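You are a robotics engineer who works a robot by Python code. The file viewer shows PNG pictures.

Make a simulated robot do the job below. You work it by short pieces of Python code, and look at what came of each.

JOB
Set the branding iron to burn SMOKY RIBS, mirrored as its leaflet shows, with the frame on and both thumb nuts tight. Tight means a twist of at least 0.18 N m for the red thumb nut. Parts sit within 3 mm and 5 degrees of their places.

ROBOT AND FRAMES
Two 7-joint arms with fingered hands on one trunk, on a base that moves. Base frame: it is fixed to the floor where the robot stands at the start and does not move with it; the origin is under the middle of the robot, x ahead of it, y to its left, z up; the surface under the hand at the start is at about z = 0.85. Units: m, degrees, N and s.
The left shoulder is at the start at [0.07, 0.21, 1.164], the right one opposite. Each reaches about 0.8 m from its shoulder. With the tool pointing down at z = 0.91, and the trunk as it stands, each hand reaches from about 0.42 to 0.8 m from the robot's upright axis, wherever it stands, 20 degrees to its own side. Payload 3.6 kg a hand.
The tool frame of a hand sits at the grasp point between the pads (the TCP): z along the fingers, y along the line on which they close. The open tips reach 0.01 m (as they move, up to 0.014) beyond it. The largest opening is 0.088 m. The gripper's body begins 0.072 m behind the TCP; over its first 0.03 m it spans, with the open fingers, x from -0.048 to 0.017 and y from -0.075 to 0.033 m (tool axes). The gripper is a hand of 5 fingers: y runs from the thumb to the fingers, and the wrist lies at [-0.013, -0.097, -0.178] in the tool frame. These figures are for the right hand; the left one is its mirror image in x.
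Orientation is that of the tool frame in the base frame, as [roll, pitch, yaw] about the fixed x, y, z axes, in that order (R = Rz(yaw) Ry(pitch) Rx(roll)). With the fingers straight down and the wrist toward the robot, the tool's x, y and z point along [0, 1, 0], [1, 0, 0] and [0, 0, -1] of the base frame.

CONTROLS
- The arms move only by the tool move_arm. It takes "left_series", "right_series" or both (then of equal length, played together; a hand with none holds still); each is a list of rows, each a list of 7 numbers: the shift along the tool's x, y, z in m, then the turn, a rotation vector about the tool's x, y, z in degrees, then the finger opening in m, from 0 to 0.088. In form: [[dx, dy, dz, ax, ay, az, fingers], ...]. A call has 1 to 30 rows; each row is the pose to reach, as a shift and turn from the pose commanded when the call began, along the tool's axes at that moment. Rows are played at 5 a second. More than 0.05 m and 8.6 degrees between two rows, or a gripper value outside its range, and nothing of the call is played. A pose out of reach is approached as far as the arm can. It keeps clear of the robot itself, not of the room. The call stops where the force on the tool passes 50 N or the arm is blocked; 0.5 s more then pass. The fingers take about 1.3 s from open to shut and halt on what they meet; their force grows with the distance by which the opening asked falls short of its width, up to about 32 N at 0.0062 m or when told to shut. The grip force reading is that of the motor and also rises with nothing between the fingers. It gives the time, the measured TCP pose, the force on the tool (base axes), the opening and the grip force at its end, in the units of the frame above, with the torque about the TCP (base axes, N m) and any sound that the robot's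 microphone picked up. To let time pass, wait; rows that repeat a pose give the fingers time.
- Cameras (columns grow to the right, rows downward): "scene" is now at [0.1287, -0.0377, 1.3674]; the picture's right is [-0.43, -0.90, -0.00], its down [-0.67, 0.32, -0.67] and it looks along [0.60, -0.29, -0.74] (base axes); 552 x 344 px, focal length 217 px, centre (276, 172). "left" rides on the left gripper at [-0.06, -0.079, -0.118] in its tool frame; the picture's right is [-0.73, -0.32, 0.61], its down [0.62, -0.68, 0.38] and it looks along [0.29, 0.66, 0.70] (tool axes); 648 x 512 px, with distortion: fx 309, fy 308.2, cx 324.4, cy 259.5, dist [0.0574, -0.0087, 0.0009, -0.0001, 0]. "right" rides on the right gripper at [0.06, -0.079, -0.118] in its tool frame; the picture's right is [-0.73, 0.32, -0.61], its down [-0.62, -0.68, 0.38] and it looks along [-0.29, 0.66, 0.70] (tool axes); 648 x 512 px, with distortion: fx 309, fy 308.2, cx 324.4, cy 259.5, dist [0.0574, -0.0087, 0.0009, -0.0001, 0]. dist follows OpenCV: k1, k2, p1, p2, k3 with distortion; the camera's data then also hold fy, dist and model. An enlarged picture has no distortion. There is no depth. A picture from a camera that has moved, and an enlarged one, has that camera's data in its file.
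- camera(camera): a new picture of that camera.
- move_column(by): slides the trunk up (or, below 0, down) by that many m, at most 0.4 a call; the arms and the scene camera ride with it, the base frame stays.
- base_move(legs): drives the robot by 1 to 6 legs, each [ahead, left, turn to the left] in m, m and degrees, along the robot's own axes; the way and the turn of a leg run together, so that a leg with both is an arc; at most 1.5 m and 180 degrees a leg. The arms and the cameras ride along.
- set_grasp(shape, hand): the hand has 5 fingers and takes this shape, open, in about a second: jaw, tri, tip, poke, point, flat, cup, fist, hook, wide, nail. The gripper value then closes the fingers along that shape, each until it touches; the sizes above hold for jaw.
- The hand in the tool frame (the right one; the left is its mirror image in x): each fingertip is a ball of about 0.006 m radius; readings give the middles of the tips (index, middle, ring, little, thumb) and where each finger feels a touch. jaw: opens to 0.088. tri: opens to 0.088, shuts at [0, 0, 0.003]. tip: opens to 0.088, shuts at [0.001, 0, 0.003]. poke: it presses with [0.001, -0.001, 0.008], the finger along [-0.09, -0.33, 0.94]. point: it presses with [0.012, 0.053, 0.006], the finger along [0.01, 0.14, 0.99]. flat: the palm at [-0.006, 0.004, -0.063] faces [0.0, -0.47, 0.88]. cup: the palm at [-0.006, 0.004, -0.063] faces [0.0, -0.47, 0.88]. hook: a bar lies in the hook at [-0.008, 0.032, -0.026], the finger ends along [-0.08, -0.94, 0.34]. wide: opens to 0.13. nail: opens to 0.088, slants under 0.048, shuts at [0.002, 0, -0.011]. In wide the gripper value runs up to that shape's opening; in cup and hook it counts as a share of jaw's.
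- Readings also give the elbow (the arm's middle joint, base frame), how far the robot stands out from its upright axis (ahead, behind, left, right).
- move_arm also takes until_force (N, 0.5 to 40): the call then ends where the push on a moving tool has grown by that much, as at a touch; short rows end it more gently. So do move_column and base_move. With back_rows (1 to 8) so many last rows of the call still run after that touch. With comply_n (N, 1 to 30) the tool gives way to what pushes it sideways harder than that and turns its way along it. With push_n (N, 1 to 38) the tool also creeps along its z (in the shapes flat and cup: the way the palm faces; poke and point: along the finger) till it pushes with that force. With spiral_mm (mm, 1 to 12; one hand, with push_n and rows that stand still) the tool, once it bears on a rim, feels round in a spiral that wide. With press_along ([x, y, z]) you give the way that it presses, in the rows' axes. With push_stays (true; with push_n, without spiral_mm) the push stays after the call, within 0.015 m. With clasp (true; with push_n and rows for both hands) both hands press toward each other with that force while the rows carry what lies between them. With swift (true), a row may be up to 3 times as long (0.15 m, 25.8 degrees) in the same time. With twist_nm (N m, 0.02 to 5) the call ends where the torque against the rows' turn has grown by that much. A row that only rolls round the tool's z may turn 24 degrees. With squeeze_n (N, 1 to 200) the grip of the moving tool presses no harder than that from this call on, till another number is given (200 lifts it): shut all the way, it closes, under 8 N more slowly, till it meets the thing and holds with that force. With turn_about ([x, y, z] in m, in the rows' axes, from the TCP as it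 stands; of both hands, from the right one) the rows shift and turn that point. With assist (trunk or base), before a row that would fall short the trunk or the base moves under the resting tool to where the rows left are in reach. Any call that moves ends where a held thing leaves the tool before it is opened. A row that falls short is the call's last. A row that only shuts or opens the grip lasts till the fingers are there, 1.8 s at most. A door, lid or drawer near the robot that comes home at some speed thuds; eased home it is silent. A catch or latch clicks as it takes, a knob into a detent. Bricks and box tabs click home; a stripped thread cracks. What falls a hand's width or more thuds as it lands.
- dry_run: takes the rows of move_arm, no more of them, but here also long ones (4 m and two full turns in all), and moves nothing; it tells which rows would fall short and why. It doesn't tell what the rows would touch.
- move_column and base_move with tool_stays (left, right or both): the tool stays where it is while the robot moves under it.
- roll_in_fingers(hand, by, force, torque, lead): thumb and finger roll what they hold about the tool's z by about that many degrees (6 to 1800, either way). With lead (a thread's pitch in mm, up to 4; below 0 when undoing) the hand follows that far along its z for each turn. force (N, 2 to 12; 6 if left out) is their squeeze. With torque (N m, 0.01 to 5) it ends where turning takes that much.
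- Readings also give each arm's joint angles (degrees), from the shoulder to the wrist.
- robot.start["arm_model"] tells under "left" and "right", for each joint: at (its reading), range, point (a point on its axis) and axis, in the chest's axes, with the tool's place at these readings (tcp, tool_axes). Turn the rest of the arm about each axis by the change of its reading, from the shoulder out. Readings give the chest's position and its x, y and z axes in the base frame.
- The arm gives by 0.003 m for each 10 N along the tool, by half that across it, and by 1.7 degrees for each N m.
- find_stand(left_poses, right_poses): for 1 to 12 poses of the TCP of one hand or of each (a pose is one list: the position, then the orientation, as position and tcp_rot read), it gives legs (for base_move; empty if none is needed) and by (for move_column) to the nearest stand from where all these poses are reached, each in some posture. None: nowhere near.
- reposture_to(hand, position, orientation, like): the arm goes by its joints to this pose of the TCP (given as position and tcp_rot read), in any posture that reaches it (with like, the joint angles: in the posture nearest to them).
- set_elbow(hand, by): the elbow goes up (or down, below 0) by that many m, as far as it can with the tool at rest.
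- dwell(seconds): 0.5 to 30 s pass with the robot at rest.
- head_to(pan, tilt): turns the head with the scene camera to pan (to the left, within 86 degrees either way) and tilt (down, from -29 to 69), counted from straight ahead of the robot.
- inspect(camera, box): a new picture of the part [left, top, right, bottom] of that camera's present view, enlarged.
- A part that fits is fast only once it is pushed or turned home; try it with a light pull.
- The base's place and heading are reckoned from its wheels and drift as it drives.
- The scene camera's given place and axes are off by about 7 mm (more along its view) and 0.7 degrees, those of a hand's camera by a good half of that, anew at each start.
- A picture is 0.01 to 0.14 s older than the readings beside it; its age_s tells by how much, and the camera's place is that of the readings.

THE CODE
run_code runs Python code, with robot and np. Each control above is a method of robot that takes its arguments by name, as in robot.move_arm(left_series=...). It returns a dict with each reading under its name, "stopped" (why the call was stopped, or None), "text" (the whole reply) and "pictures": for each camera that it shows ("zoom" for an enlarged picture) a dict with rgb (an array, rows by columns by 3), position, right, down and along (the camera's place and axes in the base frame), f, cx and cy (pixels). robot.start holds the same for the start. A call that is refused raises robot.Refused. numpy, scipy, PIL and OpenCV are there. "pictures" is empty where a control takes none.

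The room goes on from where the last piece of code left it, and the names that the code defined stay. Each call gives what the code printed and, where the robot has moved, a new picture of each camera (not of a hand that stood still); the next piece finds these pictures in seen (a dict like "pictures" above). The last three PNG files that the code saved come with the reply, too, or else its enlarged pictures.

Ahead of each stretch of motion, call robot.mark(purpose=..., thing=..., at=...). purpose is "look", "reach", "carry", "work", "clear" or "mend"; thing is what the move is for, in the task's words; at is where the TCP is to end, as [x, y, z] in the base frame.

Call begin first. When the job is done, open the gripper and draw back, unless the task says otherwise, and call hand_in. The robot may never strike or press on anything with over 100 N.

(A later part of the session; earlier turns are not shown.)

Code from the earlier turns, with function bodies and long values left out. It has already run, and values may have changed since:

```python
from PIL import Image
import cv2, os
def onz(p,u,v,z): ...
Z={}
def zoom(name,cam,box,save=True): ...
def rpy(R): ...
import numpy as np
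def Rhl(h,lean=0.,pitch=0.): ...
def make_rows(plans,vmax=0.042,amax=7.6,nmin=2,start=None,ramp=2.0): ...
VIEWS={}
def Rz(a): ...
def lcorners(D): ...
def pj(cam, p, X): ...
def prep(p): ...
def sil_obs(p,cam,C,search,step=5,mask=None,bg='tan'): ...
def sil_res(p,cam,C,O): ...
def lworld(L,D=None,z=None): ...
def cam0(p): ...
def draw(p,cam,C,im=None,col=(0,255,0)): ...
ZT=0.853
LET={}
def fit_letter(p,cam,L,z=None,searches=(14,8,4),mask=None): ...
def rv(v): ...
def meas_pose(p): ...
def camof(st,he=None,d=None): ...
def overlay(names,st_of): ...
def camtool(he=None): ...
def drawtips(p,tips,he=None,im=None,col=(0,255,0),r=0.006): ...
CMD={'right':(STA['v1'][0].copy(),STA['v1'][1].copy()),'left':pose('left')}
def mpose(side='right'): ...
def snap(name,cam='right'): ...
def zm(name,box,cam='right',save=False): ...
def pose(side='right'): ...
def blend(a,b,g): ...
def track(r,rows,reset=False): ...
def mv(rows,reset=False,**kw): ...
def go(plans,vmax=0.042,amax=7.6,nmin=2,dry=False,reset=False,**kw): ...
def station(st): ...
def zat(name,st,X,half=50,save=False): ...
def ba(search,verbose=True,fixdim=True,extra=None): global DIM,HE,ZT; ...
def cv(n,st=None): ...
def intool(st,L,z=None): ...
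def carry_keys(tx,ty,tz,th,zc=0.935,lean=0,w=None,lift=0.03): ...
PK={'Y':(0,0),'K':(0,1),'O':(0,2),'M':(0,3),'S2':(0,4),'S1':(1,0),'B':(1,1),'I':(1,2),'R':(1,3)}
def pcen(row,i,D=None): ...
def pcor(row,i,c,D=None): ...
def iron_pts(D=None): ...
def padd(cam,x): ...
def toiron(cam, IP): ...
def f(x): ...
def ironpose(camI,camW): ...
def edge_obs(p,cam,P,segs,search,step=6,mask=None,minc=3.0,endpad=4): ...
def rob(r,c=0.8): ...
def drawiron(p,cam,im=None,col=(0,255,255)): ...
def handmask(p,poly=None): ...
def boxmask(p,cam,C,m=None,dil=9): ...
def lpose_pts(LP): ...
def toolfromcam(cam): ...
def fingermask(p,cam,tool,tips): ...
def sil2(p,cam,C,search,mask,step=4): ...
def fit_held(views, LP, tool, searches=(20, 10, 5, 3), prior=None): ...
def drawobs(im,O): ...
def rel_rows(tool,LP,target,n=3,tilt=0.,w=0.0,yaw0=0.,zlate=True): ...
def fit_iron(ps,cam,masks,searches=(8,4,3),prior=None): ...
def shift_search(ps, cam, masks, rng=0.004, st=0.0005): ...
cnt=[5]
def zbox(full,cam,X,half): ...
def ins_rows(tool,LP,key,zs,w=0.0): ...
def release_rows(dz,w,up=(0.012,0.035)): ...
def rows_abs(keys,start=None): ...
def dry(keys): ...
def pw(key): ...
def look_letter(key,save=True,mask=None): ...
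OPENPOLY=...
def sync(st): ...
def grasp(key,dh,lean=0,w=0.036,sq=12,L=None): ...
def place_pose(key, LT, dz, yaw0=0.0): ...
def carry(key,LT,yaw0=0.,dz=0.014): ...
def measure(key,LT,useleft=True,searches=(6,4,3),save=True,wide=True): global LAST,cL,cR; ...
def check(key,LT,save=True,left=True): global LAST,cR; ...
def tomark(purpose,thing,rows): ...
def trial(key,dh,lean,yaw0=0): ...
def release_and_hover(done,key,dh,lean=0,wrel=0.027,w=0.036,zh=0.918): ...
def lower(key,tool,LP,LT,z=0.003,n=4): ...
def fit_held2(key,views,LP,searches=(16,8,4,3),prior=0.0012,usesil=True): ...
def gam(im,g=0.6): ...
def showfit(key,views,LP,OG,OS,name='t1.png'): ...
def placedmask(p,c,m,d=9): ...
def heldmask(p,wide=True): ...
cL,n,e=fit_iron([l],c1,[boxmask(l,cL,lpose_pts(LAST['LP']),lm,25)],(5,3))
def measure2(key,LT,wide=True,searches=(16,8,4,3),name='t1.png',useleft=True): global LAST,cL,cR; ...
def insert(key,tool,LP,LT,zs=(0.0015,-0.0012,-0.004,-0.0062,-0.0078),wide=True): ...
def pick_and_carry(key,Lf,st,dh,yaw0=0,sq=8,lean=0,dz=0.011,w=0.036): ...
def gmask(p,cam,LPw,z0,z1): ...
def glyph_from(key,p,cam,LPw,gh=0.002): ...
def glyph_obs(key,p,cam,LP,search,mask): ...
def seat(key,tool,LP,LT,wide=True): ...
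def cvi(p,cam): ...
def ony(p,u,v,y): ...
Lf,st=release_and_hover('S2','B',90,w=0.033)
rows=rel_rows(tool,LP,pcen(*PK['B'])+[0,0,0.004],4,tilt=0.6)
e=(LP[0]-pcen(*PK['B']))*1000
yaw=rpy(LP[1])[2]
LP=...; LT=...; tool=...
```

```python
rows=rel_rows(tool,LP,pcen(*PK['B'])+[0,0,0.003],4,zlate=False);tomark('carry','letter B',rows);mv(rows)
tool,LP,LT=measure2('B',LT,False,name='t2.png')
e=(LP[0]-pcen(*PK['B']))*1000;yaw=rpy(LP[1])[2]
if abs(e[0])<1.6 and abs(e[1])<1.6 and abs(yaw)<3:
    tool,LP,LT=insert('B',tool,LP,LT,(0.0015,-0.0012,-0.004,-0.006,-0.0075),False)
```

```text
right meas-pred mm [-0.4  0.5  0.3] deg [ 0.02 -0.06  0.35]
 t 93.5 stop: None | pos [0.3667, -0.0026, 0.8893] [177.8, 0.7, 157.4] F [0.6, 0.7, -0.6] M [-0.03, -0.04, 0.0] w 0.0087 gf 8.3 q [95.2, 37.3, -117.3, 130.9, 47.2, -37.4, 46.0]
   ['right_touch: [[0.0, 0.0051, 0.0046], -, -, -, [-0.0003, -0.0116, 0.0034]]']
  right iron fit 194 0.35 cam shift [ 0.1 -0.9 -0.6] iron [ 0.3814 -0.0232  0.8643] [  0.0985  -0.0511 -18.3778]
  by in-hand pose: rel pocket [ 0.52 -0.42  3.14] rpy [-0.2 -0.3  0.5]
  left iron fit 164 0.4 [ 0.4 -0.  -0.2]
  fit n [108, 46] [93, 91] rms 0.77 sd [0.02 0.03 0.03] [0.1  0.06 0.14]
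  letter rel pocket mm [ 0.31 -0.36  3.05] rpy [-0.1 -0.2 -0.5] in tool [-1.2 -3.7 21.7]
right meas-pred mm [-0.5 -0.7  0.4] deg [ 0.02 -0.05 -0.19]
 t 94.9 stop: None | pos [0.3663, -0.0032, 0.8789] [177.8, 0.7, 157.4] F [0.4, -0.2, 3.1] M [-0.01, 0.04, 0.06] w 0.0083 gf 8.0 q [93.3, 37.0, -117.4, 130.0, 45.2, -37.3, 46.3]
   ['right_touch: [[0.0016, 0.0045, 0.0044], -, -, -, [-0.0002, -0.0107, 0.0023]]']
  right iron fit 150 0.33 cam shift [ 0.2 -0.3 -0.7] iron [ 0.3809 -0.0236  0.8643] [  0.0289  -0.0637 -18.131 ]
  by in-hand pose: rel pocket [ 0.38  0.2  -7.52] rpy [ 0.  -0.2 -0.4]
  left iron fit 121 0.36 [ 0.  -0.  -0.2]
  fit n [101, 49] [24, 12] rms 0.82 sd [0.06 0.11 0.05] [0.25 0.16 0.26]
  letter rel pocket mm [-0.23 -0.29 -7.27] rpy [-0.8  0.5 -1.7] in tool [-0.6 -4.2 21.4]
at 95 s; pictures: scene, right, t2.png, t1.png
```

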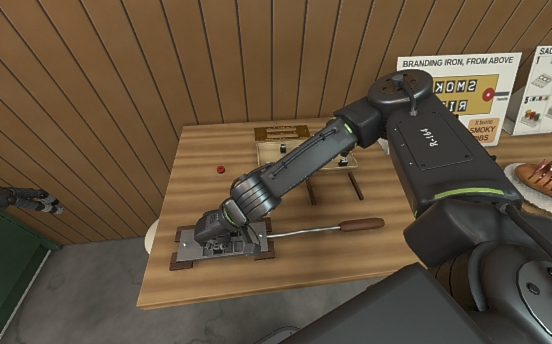

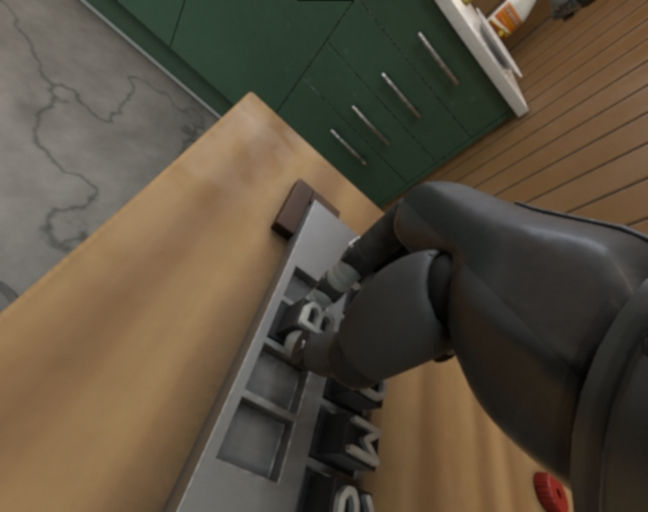

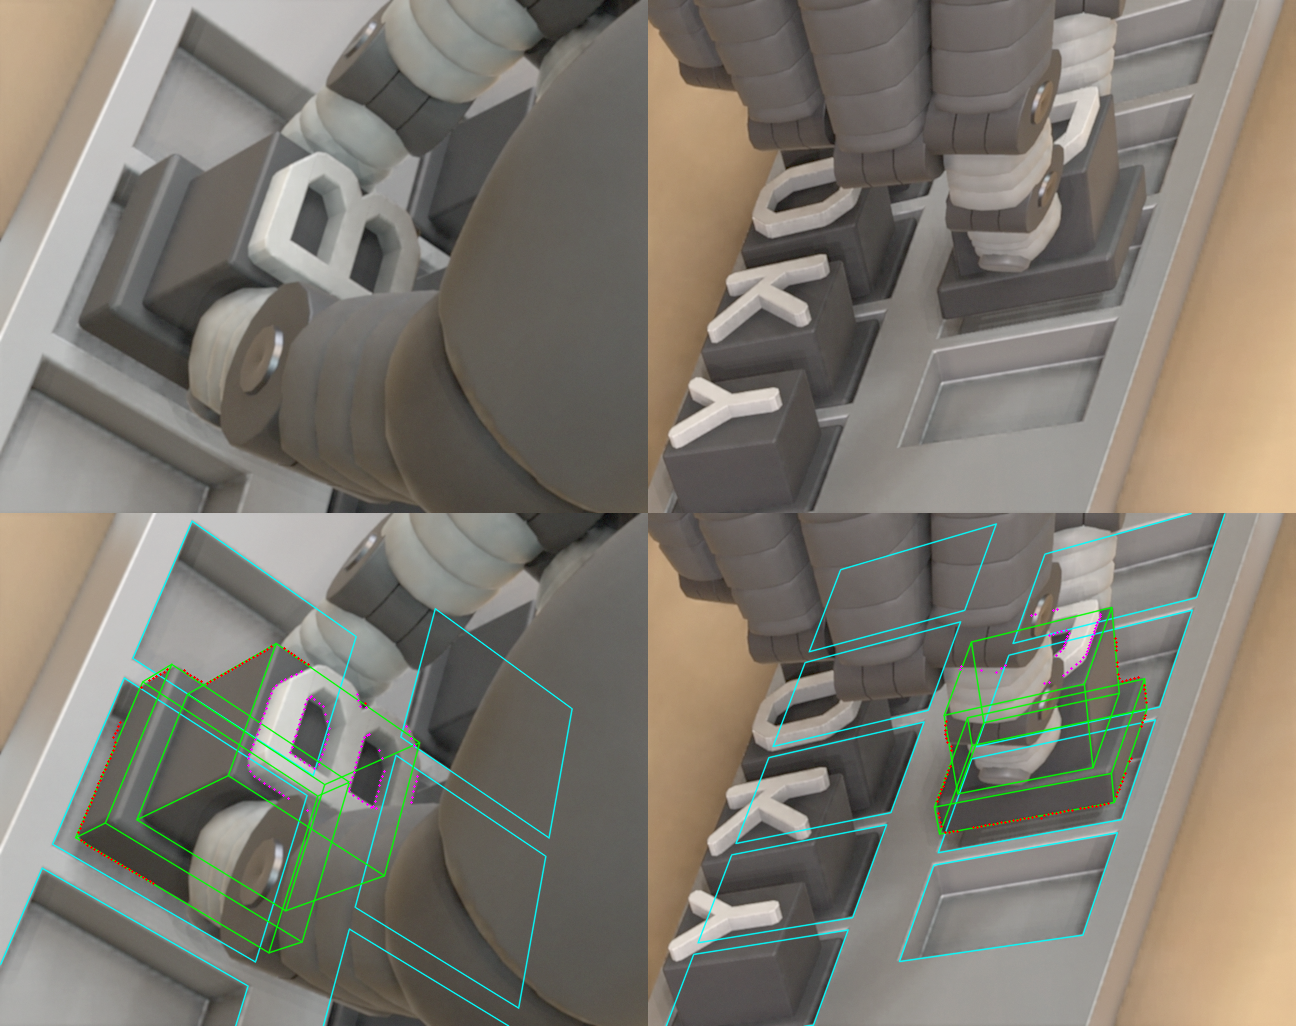

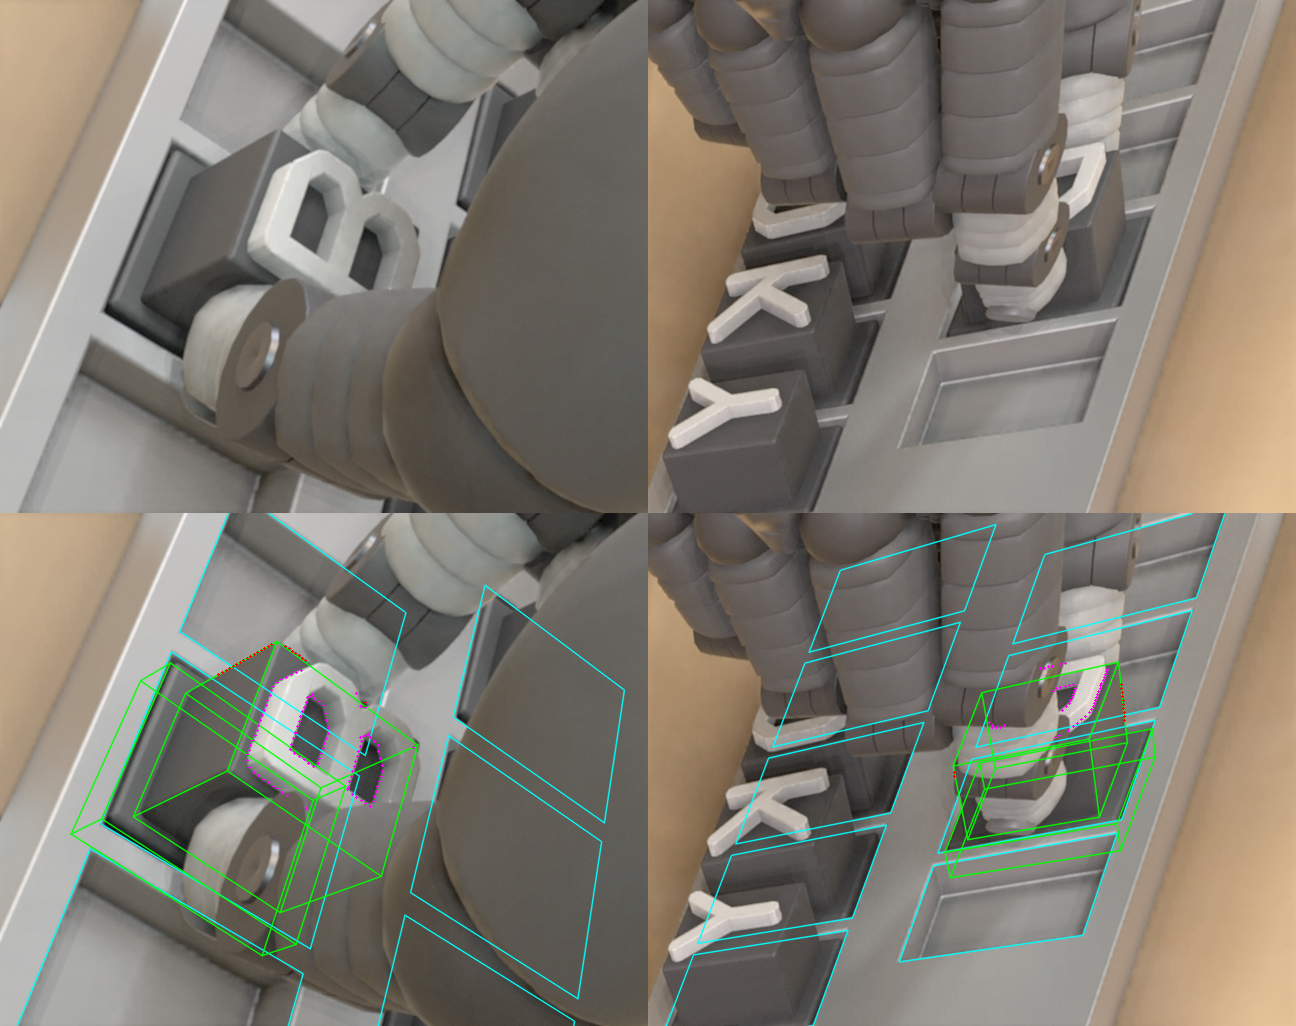

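```python
p=VIEWS['v2d'];cam=camof('v2')
Xa=onz(cv('v2d','v2'),867-648,407,ZT+0.023);Xb=onz(cv('v2d','v2'),833-648,202,ZT+0.023);Xc=onz(cv('v2d','v2'),965-648,181,ZT+0.023)
d=Xc-Xb;h=np.degrees(np.arctan2(d[1],d[0]));c=(Xa+Xc)/2;print(c,h,np.linalg.norm(d),np.linalg.norm(Xa-Xb))
Lr,no,md=fit_letter(p,cam,[c[0],c[1],h],searches=(8,4));print(Lr,no,md)
LET['R']=np.array([c[0],c[1],h]) if Lr is None else Lr
def grasp(key,dh,lean=0,w=0.036,sq=8,L=None,yo=-0.002):
    L=LET[key] if L is None else L;h=(L[2]+dh+180)%360-180;R=Rhl(h,lean)
    g=np.array([L[0],L[1],ZT+0.0178])-R@[0.0005,yo,0.003];p0=CMD['right'][0]
    robot.mark(purpose='reach',thing='letter '+key[0],at=[float(x) for x in g])
    hi=max(0.0,p0[2]-g[2]);rows=make_rows({'right':[(0.5,g[0],g[1],g[2]+min(0.03,hi*0.6),h,lean,w),(1,None,None,g[2],None,None,None)]},vmax=0.022)
    rows['right_series'].append(rows['right_series'][-1][:6]+[0.0])
    r=mv(rows,squeeze_n=sq)
    cnt[0]+=1;st='w%d'%cnt[0];full=station(st);a=zm(st+'m',[245,270,383,380])
    cam=camof(st);tool=toolfromcam(cam);tp=full['tips'];yc=(tp[0,1]+tp[4,1])/2-0.001
    c=tool[0]+tool[1]@[0.0008,yc,0.003];LP=(np.array([c[0],c[1],ZT]),Rz(L[2]))
    views=[(a,cam,heldmask(a,abs(dh)%180==0))];LP,OG,OS=fit_held2(key,views,LP,(22,12,6,4,3),prior=0.0007)
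    LT=(tool[1].T@(LP[0]-tool[0]),tool[1].T@LP[1]);print('  in tool',np.round(LT[0]*1000,1),'letter rpy',np.round(rpy(LP[1]),1),'was',round(L[2],1))
    Image.fromarray(np.hstack([gam(a['rgb']),drawobs(draw(a,cam,lpose_pts(LP),gam(a['rgb'])),OS[0])])).save('t1.png')
    return LT
Lf,st=release_and_hover('B','R',90,w=0.034)
zoom('s8','scene',[190,205,270,262],False);Image.fromarray(Z['s8']['rgb']).save('t2.png')
```

```text
[ 0.469  -0.4472  0.8788] -109.32439772957578 0.019331034243699512 0.015527640521022285
[   0.469    -0.4473 -109.3999] 76 0.8270049058217879
right meas-pred mm [ 1.4 -0.7 -0.7] deg [-0.13  0.13 -0.15]
 t 96.4 stop: None | pos [0.3681, -0.0034, 0.8779] [178.0, 0.6, 157.4] F [0.4, 0.0, -0.2] M [0.0, -0.03, -0.01] w 0.0273 gf 0.0 q [93.2, 37.0, -117.5, 129.9, 45.2, -37.2, 46.2]
right meas-pred mm [ 1.6 -0.1  0.1] deg [-0.32  0.01  0.1 ]
 t 100.6 stop: None | pos [0.4706, -0.4474, 0.9181] [179.9, 0.3, 70.7] F [-0.2, -0.3, -1.0] M [0.03, -0.02, 0.04] w 0.0327 gf 0.1 q [104.8, 89.6, -117.4, 113.3, 53.9, -54.1, 56.5]
   R fit [   0.4698   -0.4463 -108.9265] 82 0.73 change [0.8 1.  0.5] in tool (array([ 0.0016, -0.0004,  0.0622]), np.float64(-89.57456221269578))
at 101 s; pictures: scene, right, t1.png, t2.png
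```

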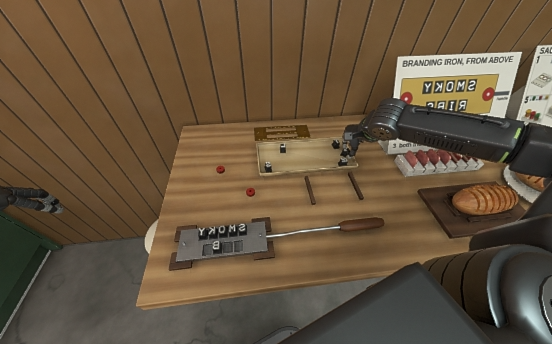

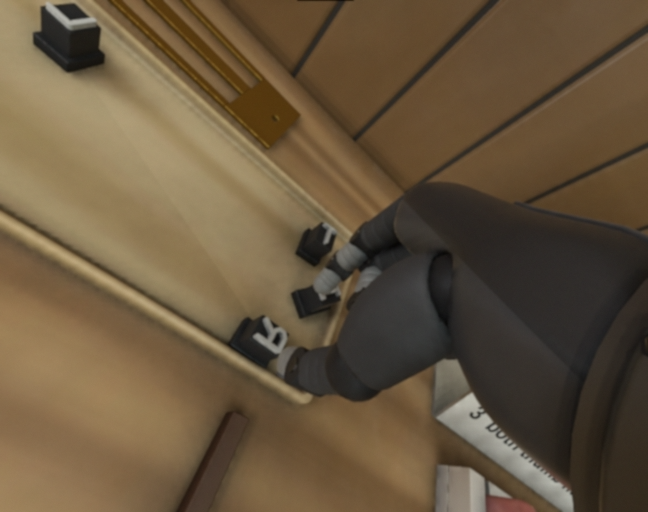

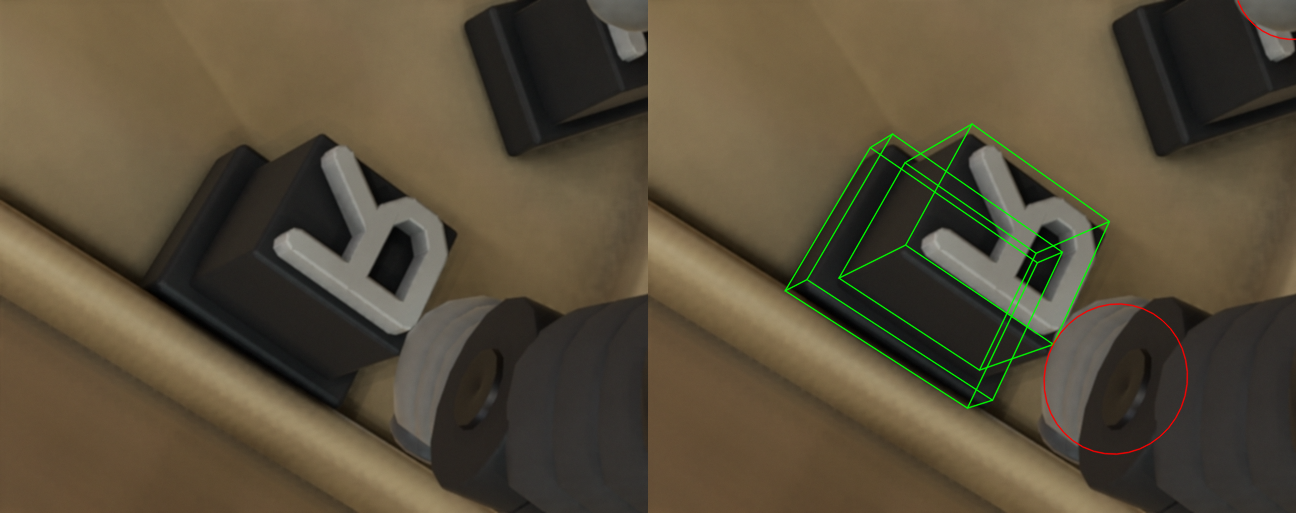

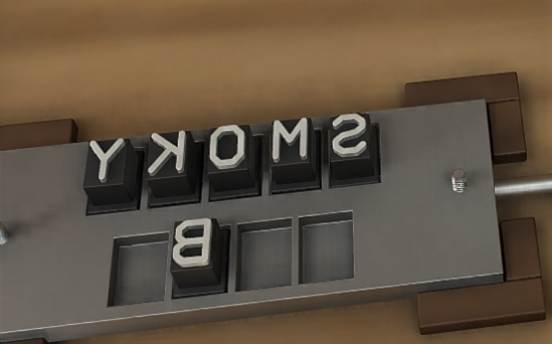

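```python
a=VIEWS[st+'m'];hm=handmask(a,OPENPOLY)
Lf,no,md=fit_letter(a,camof(st),Lf,searches=(14,8,4,3),mask=lambda x:(not hm[int(x[1]),int(x[0])]) and x[1]<255+(x[0]-140)*0.62)
print(Lf,no,md,intool(st,Lf));Image.fromarray(draw(a,camof(st),lworld(Lf))).save('t3.png')
zm(st+'f',[215,65,315,160])
if md<0.5: tool,LP,LT=pick_and_carry('R',Lf,st,90,w=0.034)
```

```text
[   0.4686   -0.4459 -110.2452] 66 0.611130354851376 (array([ 0.0016, -0.0016,  0.0622]), np.float64(-90.89325232947266))
at 101 s; pictures: t3.png
```

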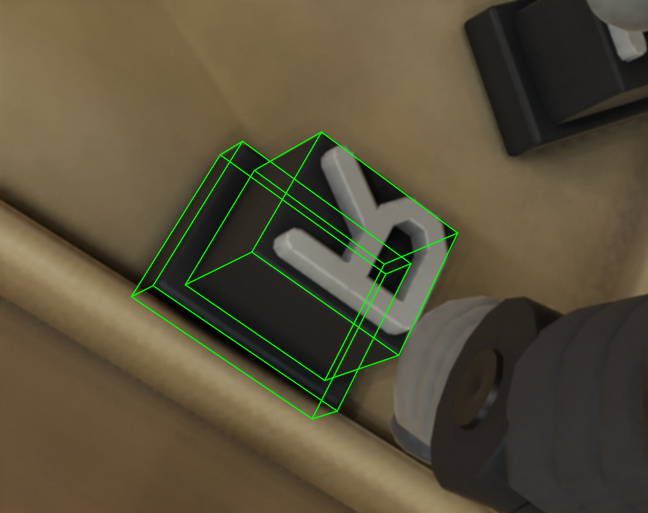

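```python
Lf[2]=-109.5
tool,LP,LT=pick_and_carry('R',Lf,st,90,w=0.034)
```

```text
glyph extent mm -8.85 9.55 -7.2 6.8
right meas-pred mm [-0.7 -0.6 -1.9] deg [ 0.06 -0.13  0.2 ]
 t 103.5 stop: None | pos [0.4696, -0.4476, 0.8747] [179.9, -0.1, 70.7] F [0.3, -0.5, 0.8] M [0.0, -0.03, 0.0] w 0.0084 gf 8.0 q [99.5, 87.2, -120.0, 110.9, 48.3, -47.6, 62.6]
   ['right_touch: [[-0.0004, 0.0071, 0.0039], -, -, -, [0.0004, -0.0091, 0.0027]]']
  fit n [87] [86] rms 0.66 sd [0.14 0.12 0.22] [0.11 0.13 0.17]
  in tool [ 0.  -0.7 21.3] letter rpy [   0.2   -0.  -108.3] was -109.5
to [ 0.3517 -0.0518  0.8958] 70.89439479164666 0
15 rows: every row is in reach
right meas-pred mm [ 0.3 -1.8 -0.1] deg [-0.03 -0.09  0.21]
 t 107.7 stop: None | pos [0.352, -0.0536, 0.8957] [-180.0, 0.1, 161.1] F [0.1, -0.2, 0.5] M [0.05, -0.01, 0.01] w 0.0079 gf 7.8 q [97.4, 48.2, -117.8, 135.8, 59.4, -36.7, 28.4]
   ['right_touch: [[0.0, 0.0072, 0.0032], -, -, -, [0.0002, -0.009, 0.0027]]']
  right iron fit 139 0.29 cam shift [ 0.  -0.9  0. ] iron [ 0.3813 -0.0233  0.8634] [ -0.0501  -0.0482 -18.1541]
  by in-hand pose: rel pocket [-0.08 -1.61 11.28] rpy [ 0.2 -0.1  0.2]
  left iron fit 188 0.53 [-0.3 -0.3  0.1]
  fit n [102, 0] [85, 91] rms 0.66 sd [0.02 0.03 0.02] [0.09 0.07 0.12]
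  letter rel pocket mm [-0.43 -2.29 11.56] rpy [-1.1 -0.5 -0.6] in tool [ 0.4 -1.3 21.1]
at 108 s; pictures: scene, right, t2.png, t1.png
```

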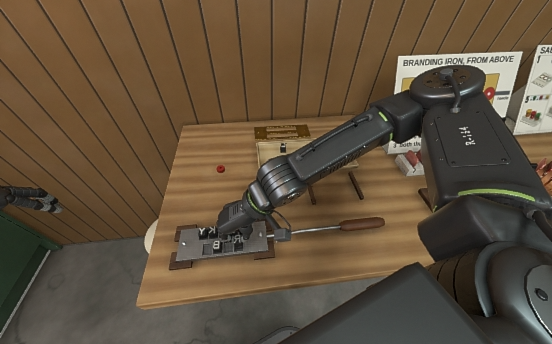

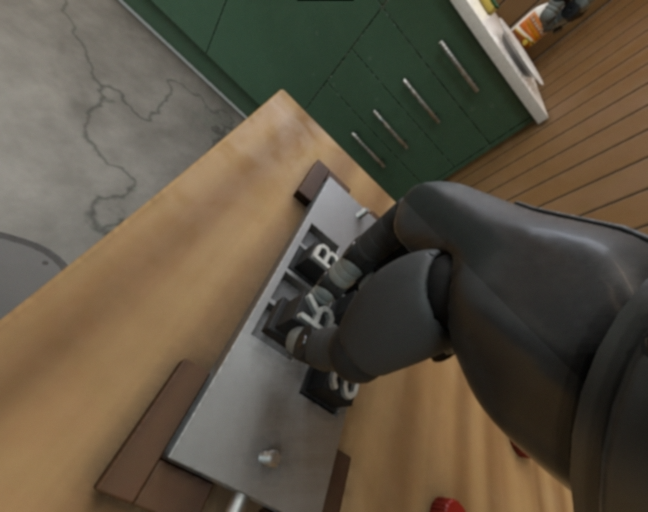

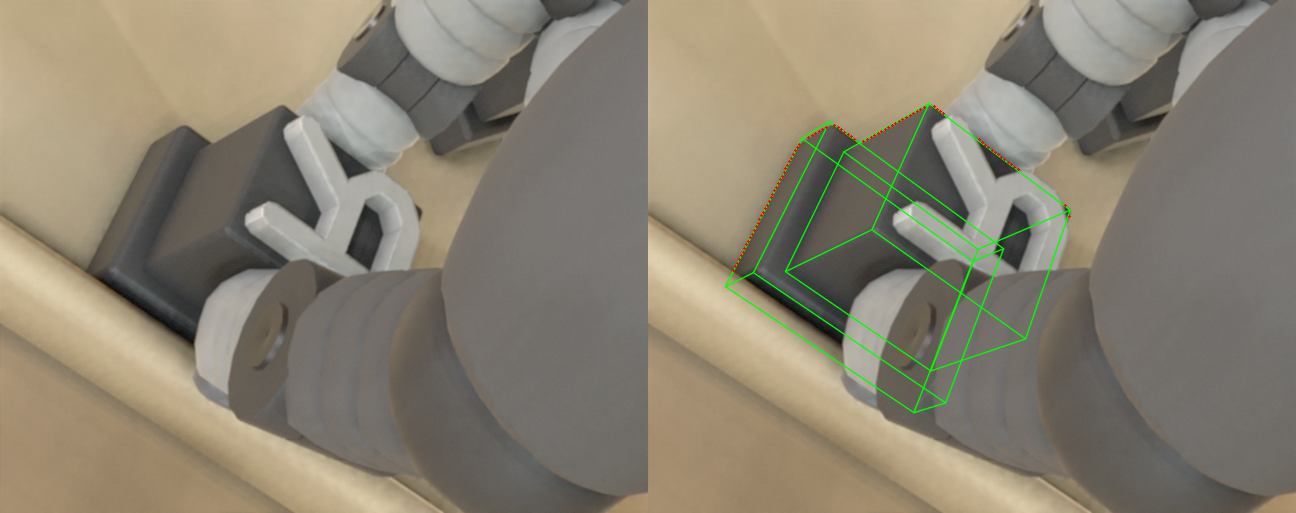

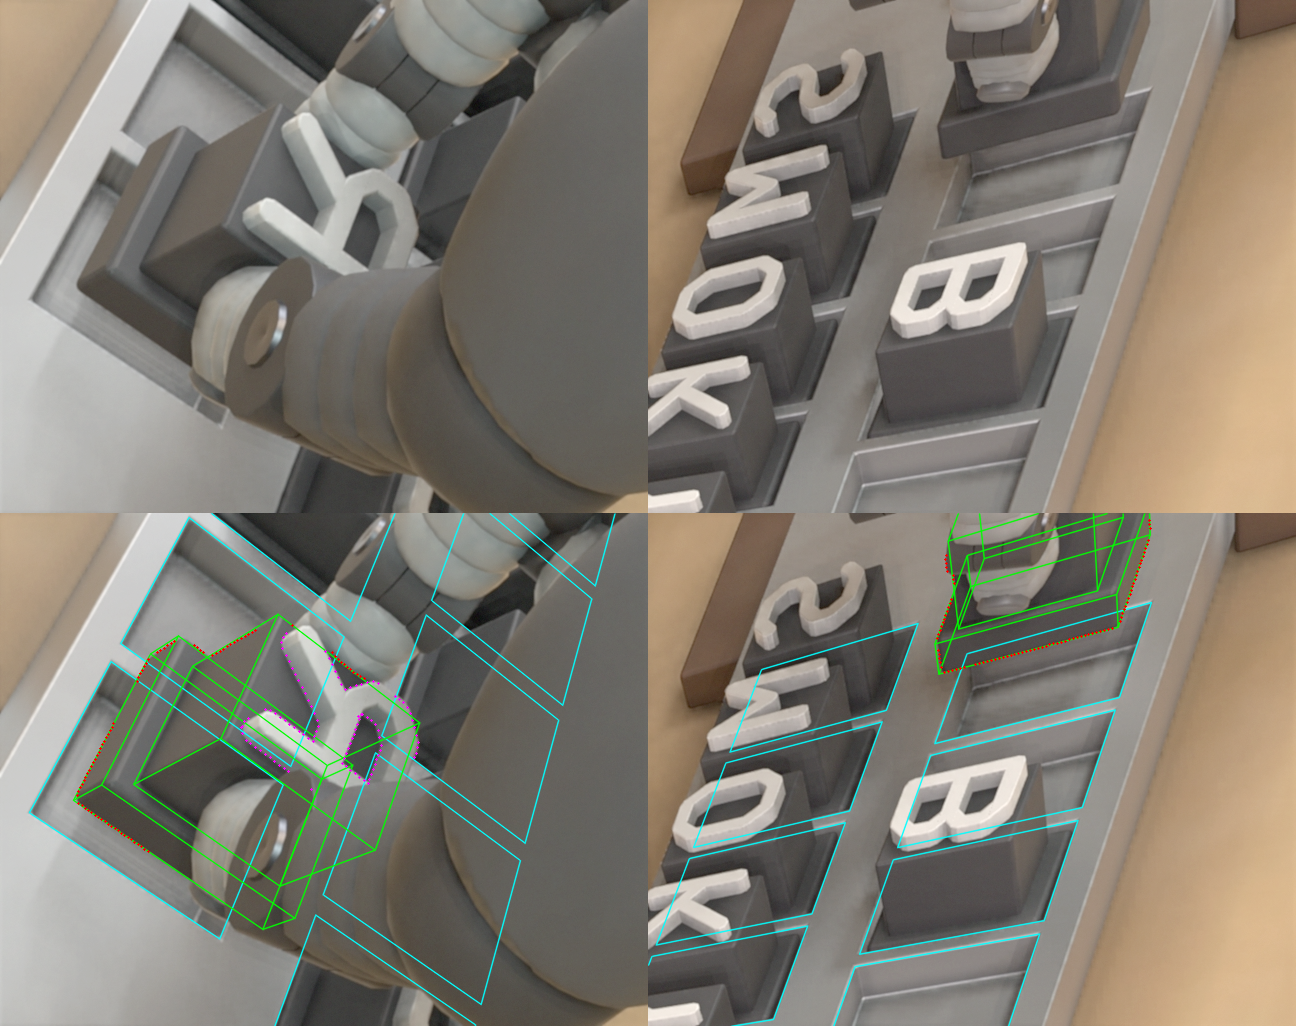

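```python
def seat(key,tool,LP,LT,wide=True):
    e=(LP[0]-pcen(*PK[key]))*1000;yaw=(rpy(LP[1])[2]+90)%180-90
    if not(abs(e[0])<1.5 and abs(e[1])<1.5 and abs(yaw)<2.5):
        rows=rel_rows(tool,LP,pcen(*PK[key])+[0,0,0.0035]+np.r_[e[:2],0]*0.00015,4 if abs(yaw)>4 else 3);tomark('carry','letter '+key[0],rows);mv(rows)
        tool,LP,LT=measure2(key,LT,wide,name='t2.png');e=(LP[0]-pcen(*PK[key]))*1000;yaw=(rpy(LP[1])[2]+90)%180-90
        if not(abs(e[0])<1.6 and abs(e[1])<1.6 and abs(yaw)<3): return tool,LP,LT
    zs=[z for z in (0.008,0.0045,0.0015,-0.0012,-0.004,-0.006,-0.0075) if z<LP[0][2]-0.001]
    return insert(key,tool,LP,LT,zs,wide)
tool,LP,LT=seat('R',tool,LP,LT,False)
if os.path.exists('t2.png'): os.remove('t2.png')
```

```text
right meas-pred mm [-0.8  0.   0.7] deg [-0.09  0.05 -0.  ]
 t 108.7 stop: None | pos [0.3519, -0.0504, 0.8885] [-179.9, 0.0, 161.5] F [-1.3, -0.4, 0.1] M [0.0, 0.04, -0.05] w 0.0079 gf 7.9 q [96.0, 47.5, -118.0, 134.8, 58.1, -36.2, 28.2]
   ['right_touch: [[0.0, 0.0062, 0.0044], -, -, -, [-0.0001, -0.009, 0.0028]]']
  right iron fit 48 0.41 cam shift [-0.3  0.8 -1.1] iron [ 0.381  -0.0244  0.8649] [  0.1784   0.0513 -18.161 ]
  by in-hand pose: rel pocket [-0.49  1.05  2.25] rpy [-1.4 -0.6 -0. ]
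  left iron fit 160 0.55 [ 1.1  1.6 -0.4]
  fit n [91, 15] [90, 83] rms 0.95 sd [0.02 0.04 0.03] [0.12 0.09 0.16]
  letter rel pocket mm [-1.16  1.28  1.1 ] rpy [-2.1  2.2 -0.8] in tool [ 1.1 -1.1 22.2]
right meas-pred mm [-0.  -0.2 -0.6] deg [-0.17  0.07 -0.35]
 t 110.0 stop: None | pos [0.3532, -0.0521, 0.8787] [-179.8, 0.0, 162.0] F [-0.3, 0.6, -0.1] M [0.0, -0.01, 0.02] w 0.0079 gf 8.0 q [94.8, 47.2, -118.5, 133.7, 57.4, -35.3, 27.2]
   ['right_touch: [[0.0, 0.0072, 0.0044], -, -, -, [-0.0007, -0.0088, 0.0028]]']
  right iron fit 64 0.26 cam shift [ 0.   0.3 -1.1] iron [ 0.3807 -0.0241  0.8645] [ -0.0593  -0.0527 -17.9918]
  by in-hand pose: rel pocket [ 0.43 -0.02 -7.62] rpy [-1.9  2.3 -0.4]
  left iron fit 138 0.41 [-0.1 -1.7  0.5]
  fit n [89, 40] [32, 20] rms 0.78 sd [0.07 0.09 0.04] [0.2  0.21 0.2 ]
  letter rel pocket mm [ 0.62 -0.77 -5.98] rpy [-1.9  0.1 -0.4] in tool [ 0.9 -1.9 20.6]
at 110 s; pictures: scene, right, t1.png
```

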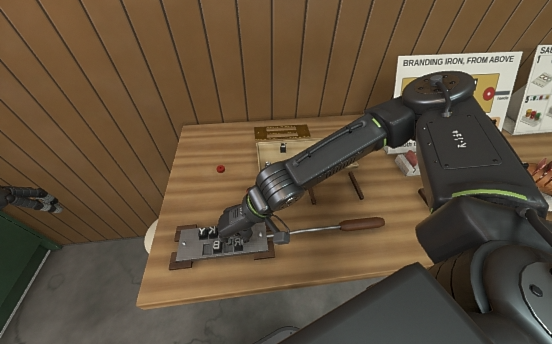

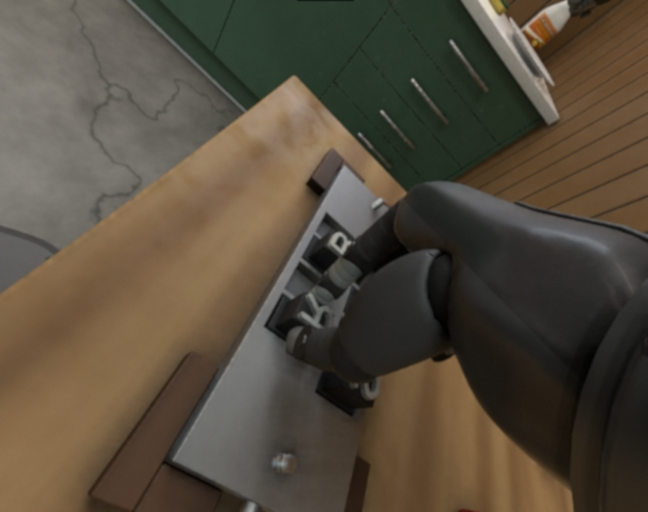

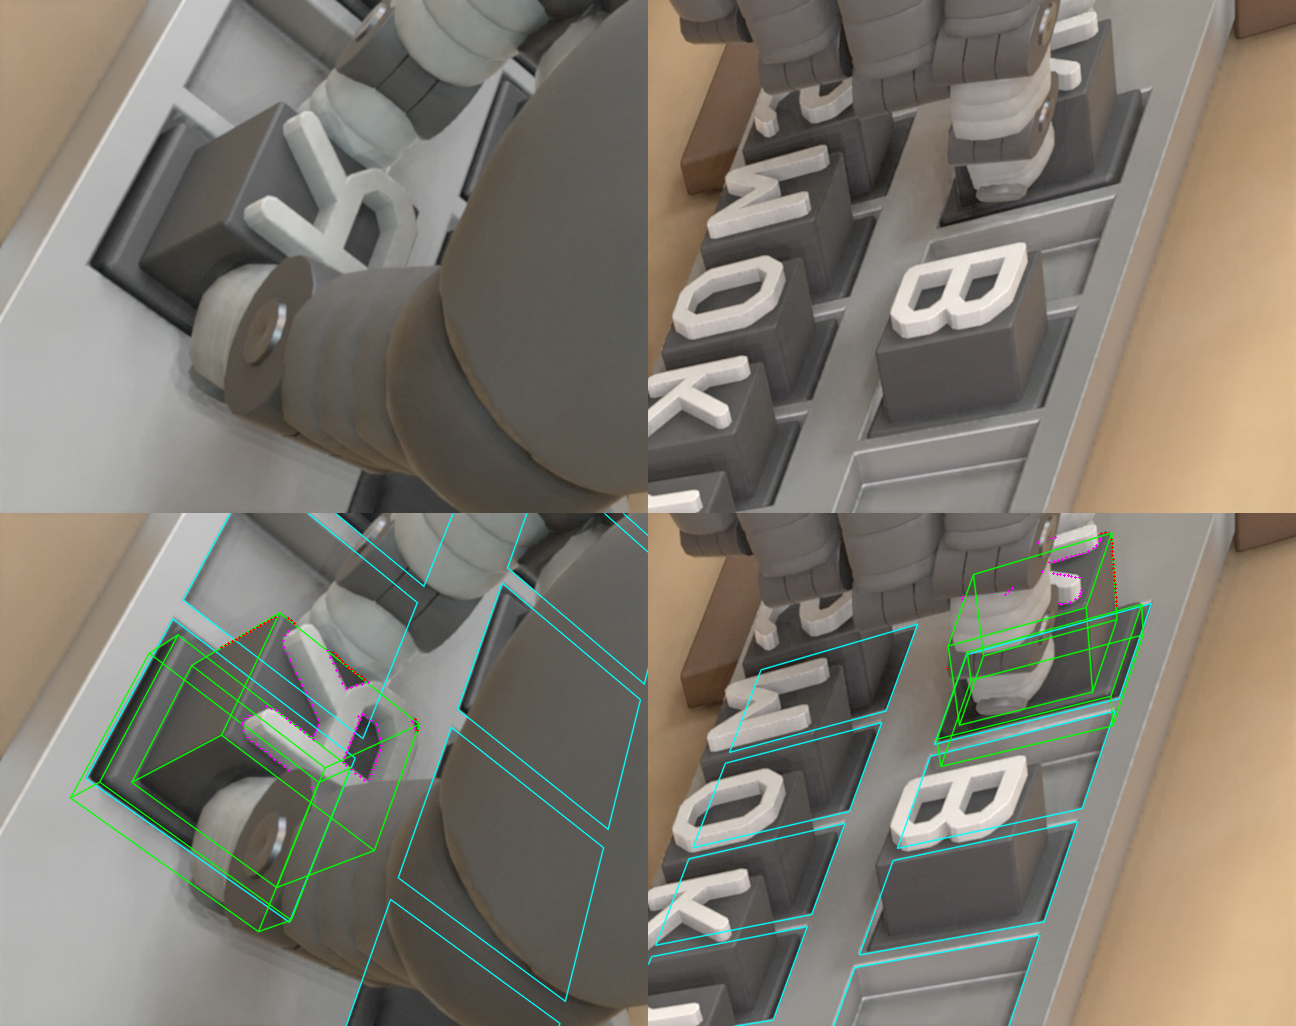

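```python
rows={'right_series':[[0,0,0.0014,0,0,0,0.0]]};tomark('carry','letter R',rows);mv(rows,until_force=4)
Lf,st=release_and_hover('R','I',0)
zoom('s8','scene',[190,205,270,262],False)
fl=snap('lref','left');lr=zm('lrefa',zbox(fl,cL,np.array([0,0.012,0.005]),60),'left')
Image.fromarray(np.hstack([cv2.resize(Z['s8']['rgb'],(823,513)),gam(lr['rgb'])])).save('t2.png')
```

```text
right meas-pred mm [0.9 1.1 0. ] deg [-0.13  0.06 -0.28]
 t 110.6 stop: None | pos [0.3541, -0.0509, 0.8778] [-179.8, 0.0, 162.0] F [1.4, -0.1, -0.6] M [0.02, 0.01, 0.0] w 0.0079 gf 7.9 q [94.6, 47.0, -118.4, 133.6, 57.1, -35.3, 27.4]
   ['right_touch: [[0.0002, 0.0072, 0.0042], -, -, -, [-0.0003, -0.009, 0.0035]]']
right meas-pred mm [ 0.4  0.7 -0.3] deg [-0.11  0.05 -0.22]
 t 112.3 stop: None | pos [0.3538, -0.0511, 0.8775] [-179.8, 0.0, 162.0] F [-0.2, 0.2, -0.4] M [-0.02, 0.01, 0.01] w 0.0282 gf 0.1 q [94.5, 47.1, -118.4, 133.6, 57.0, -35.3, 27.5]
right meas-pred mm [ 0.7 -0.1  1. ] deg [ 0.06 -0.31  0.3 ]
 t 117.4 stop: None | pos [0.5096, -0.4853, 0.919] [179.9, -0.3, 30.4] F [0.3, 0.3, 0.5] M [0.0, -0.03, 0.01] w 0.035 gf 0.1 q [102.4, 74.2, -116.7, 99.9, 52.1, -74.3, 95.1]
   I fit [  0.5078  -0.4847 -60.3815] 121 0.11 change [-1.2  0.5 -0.5] in tool (array([-0.0012, -0.0011,  0.0627]), np.float64(-0.6399228108040802))
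at 117 s; pictures: scene, right, t1.png, t2.png
```

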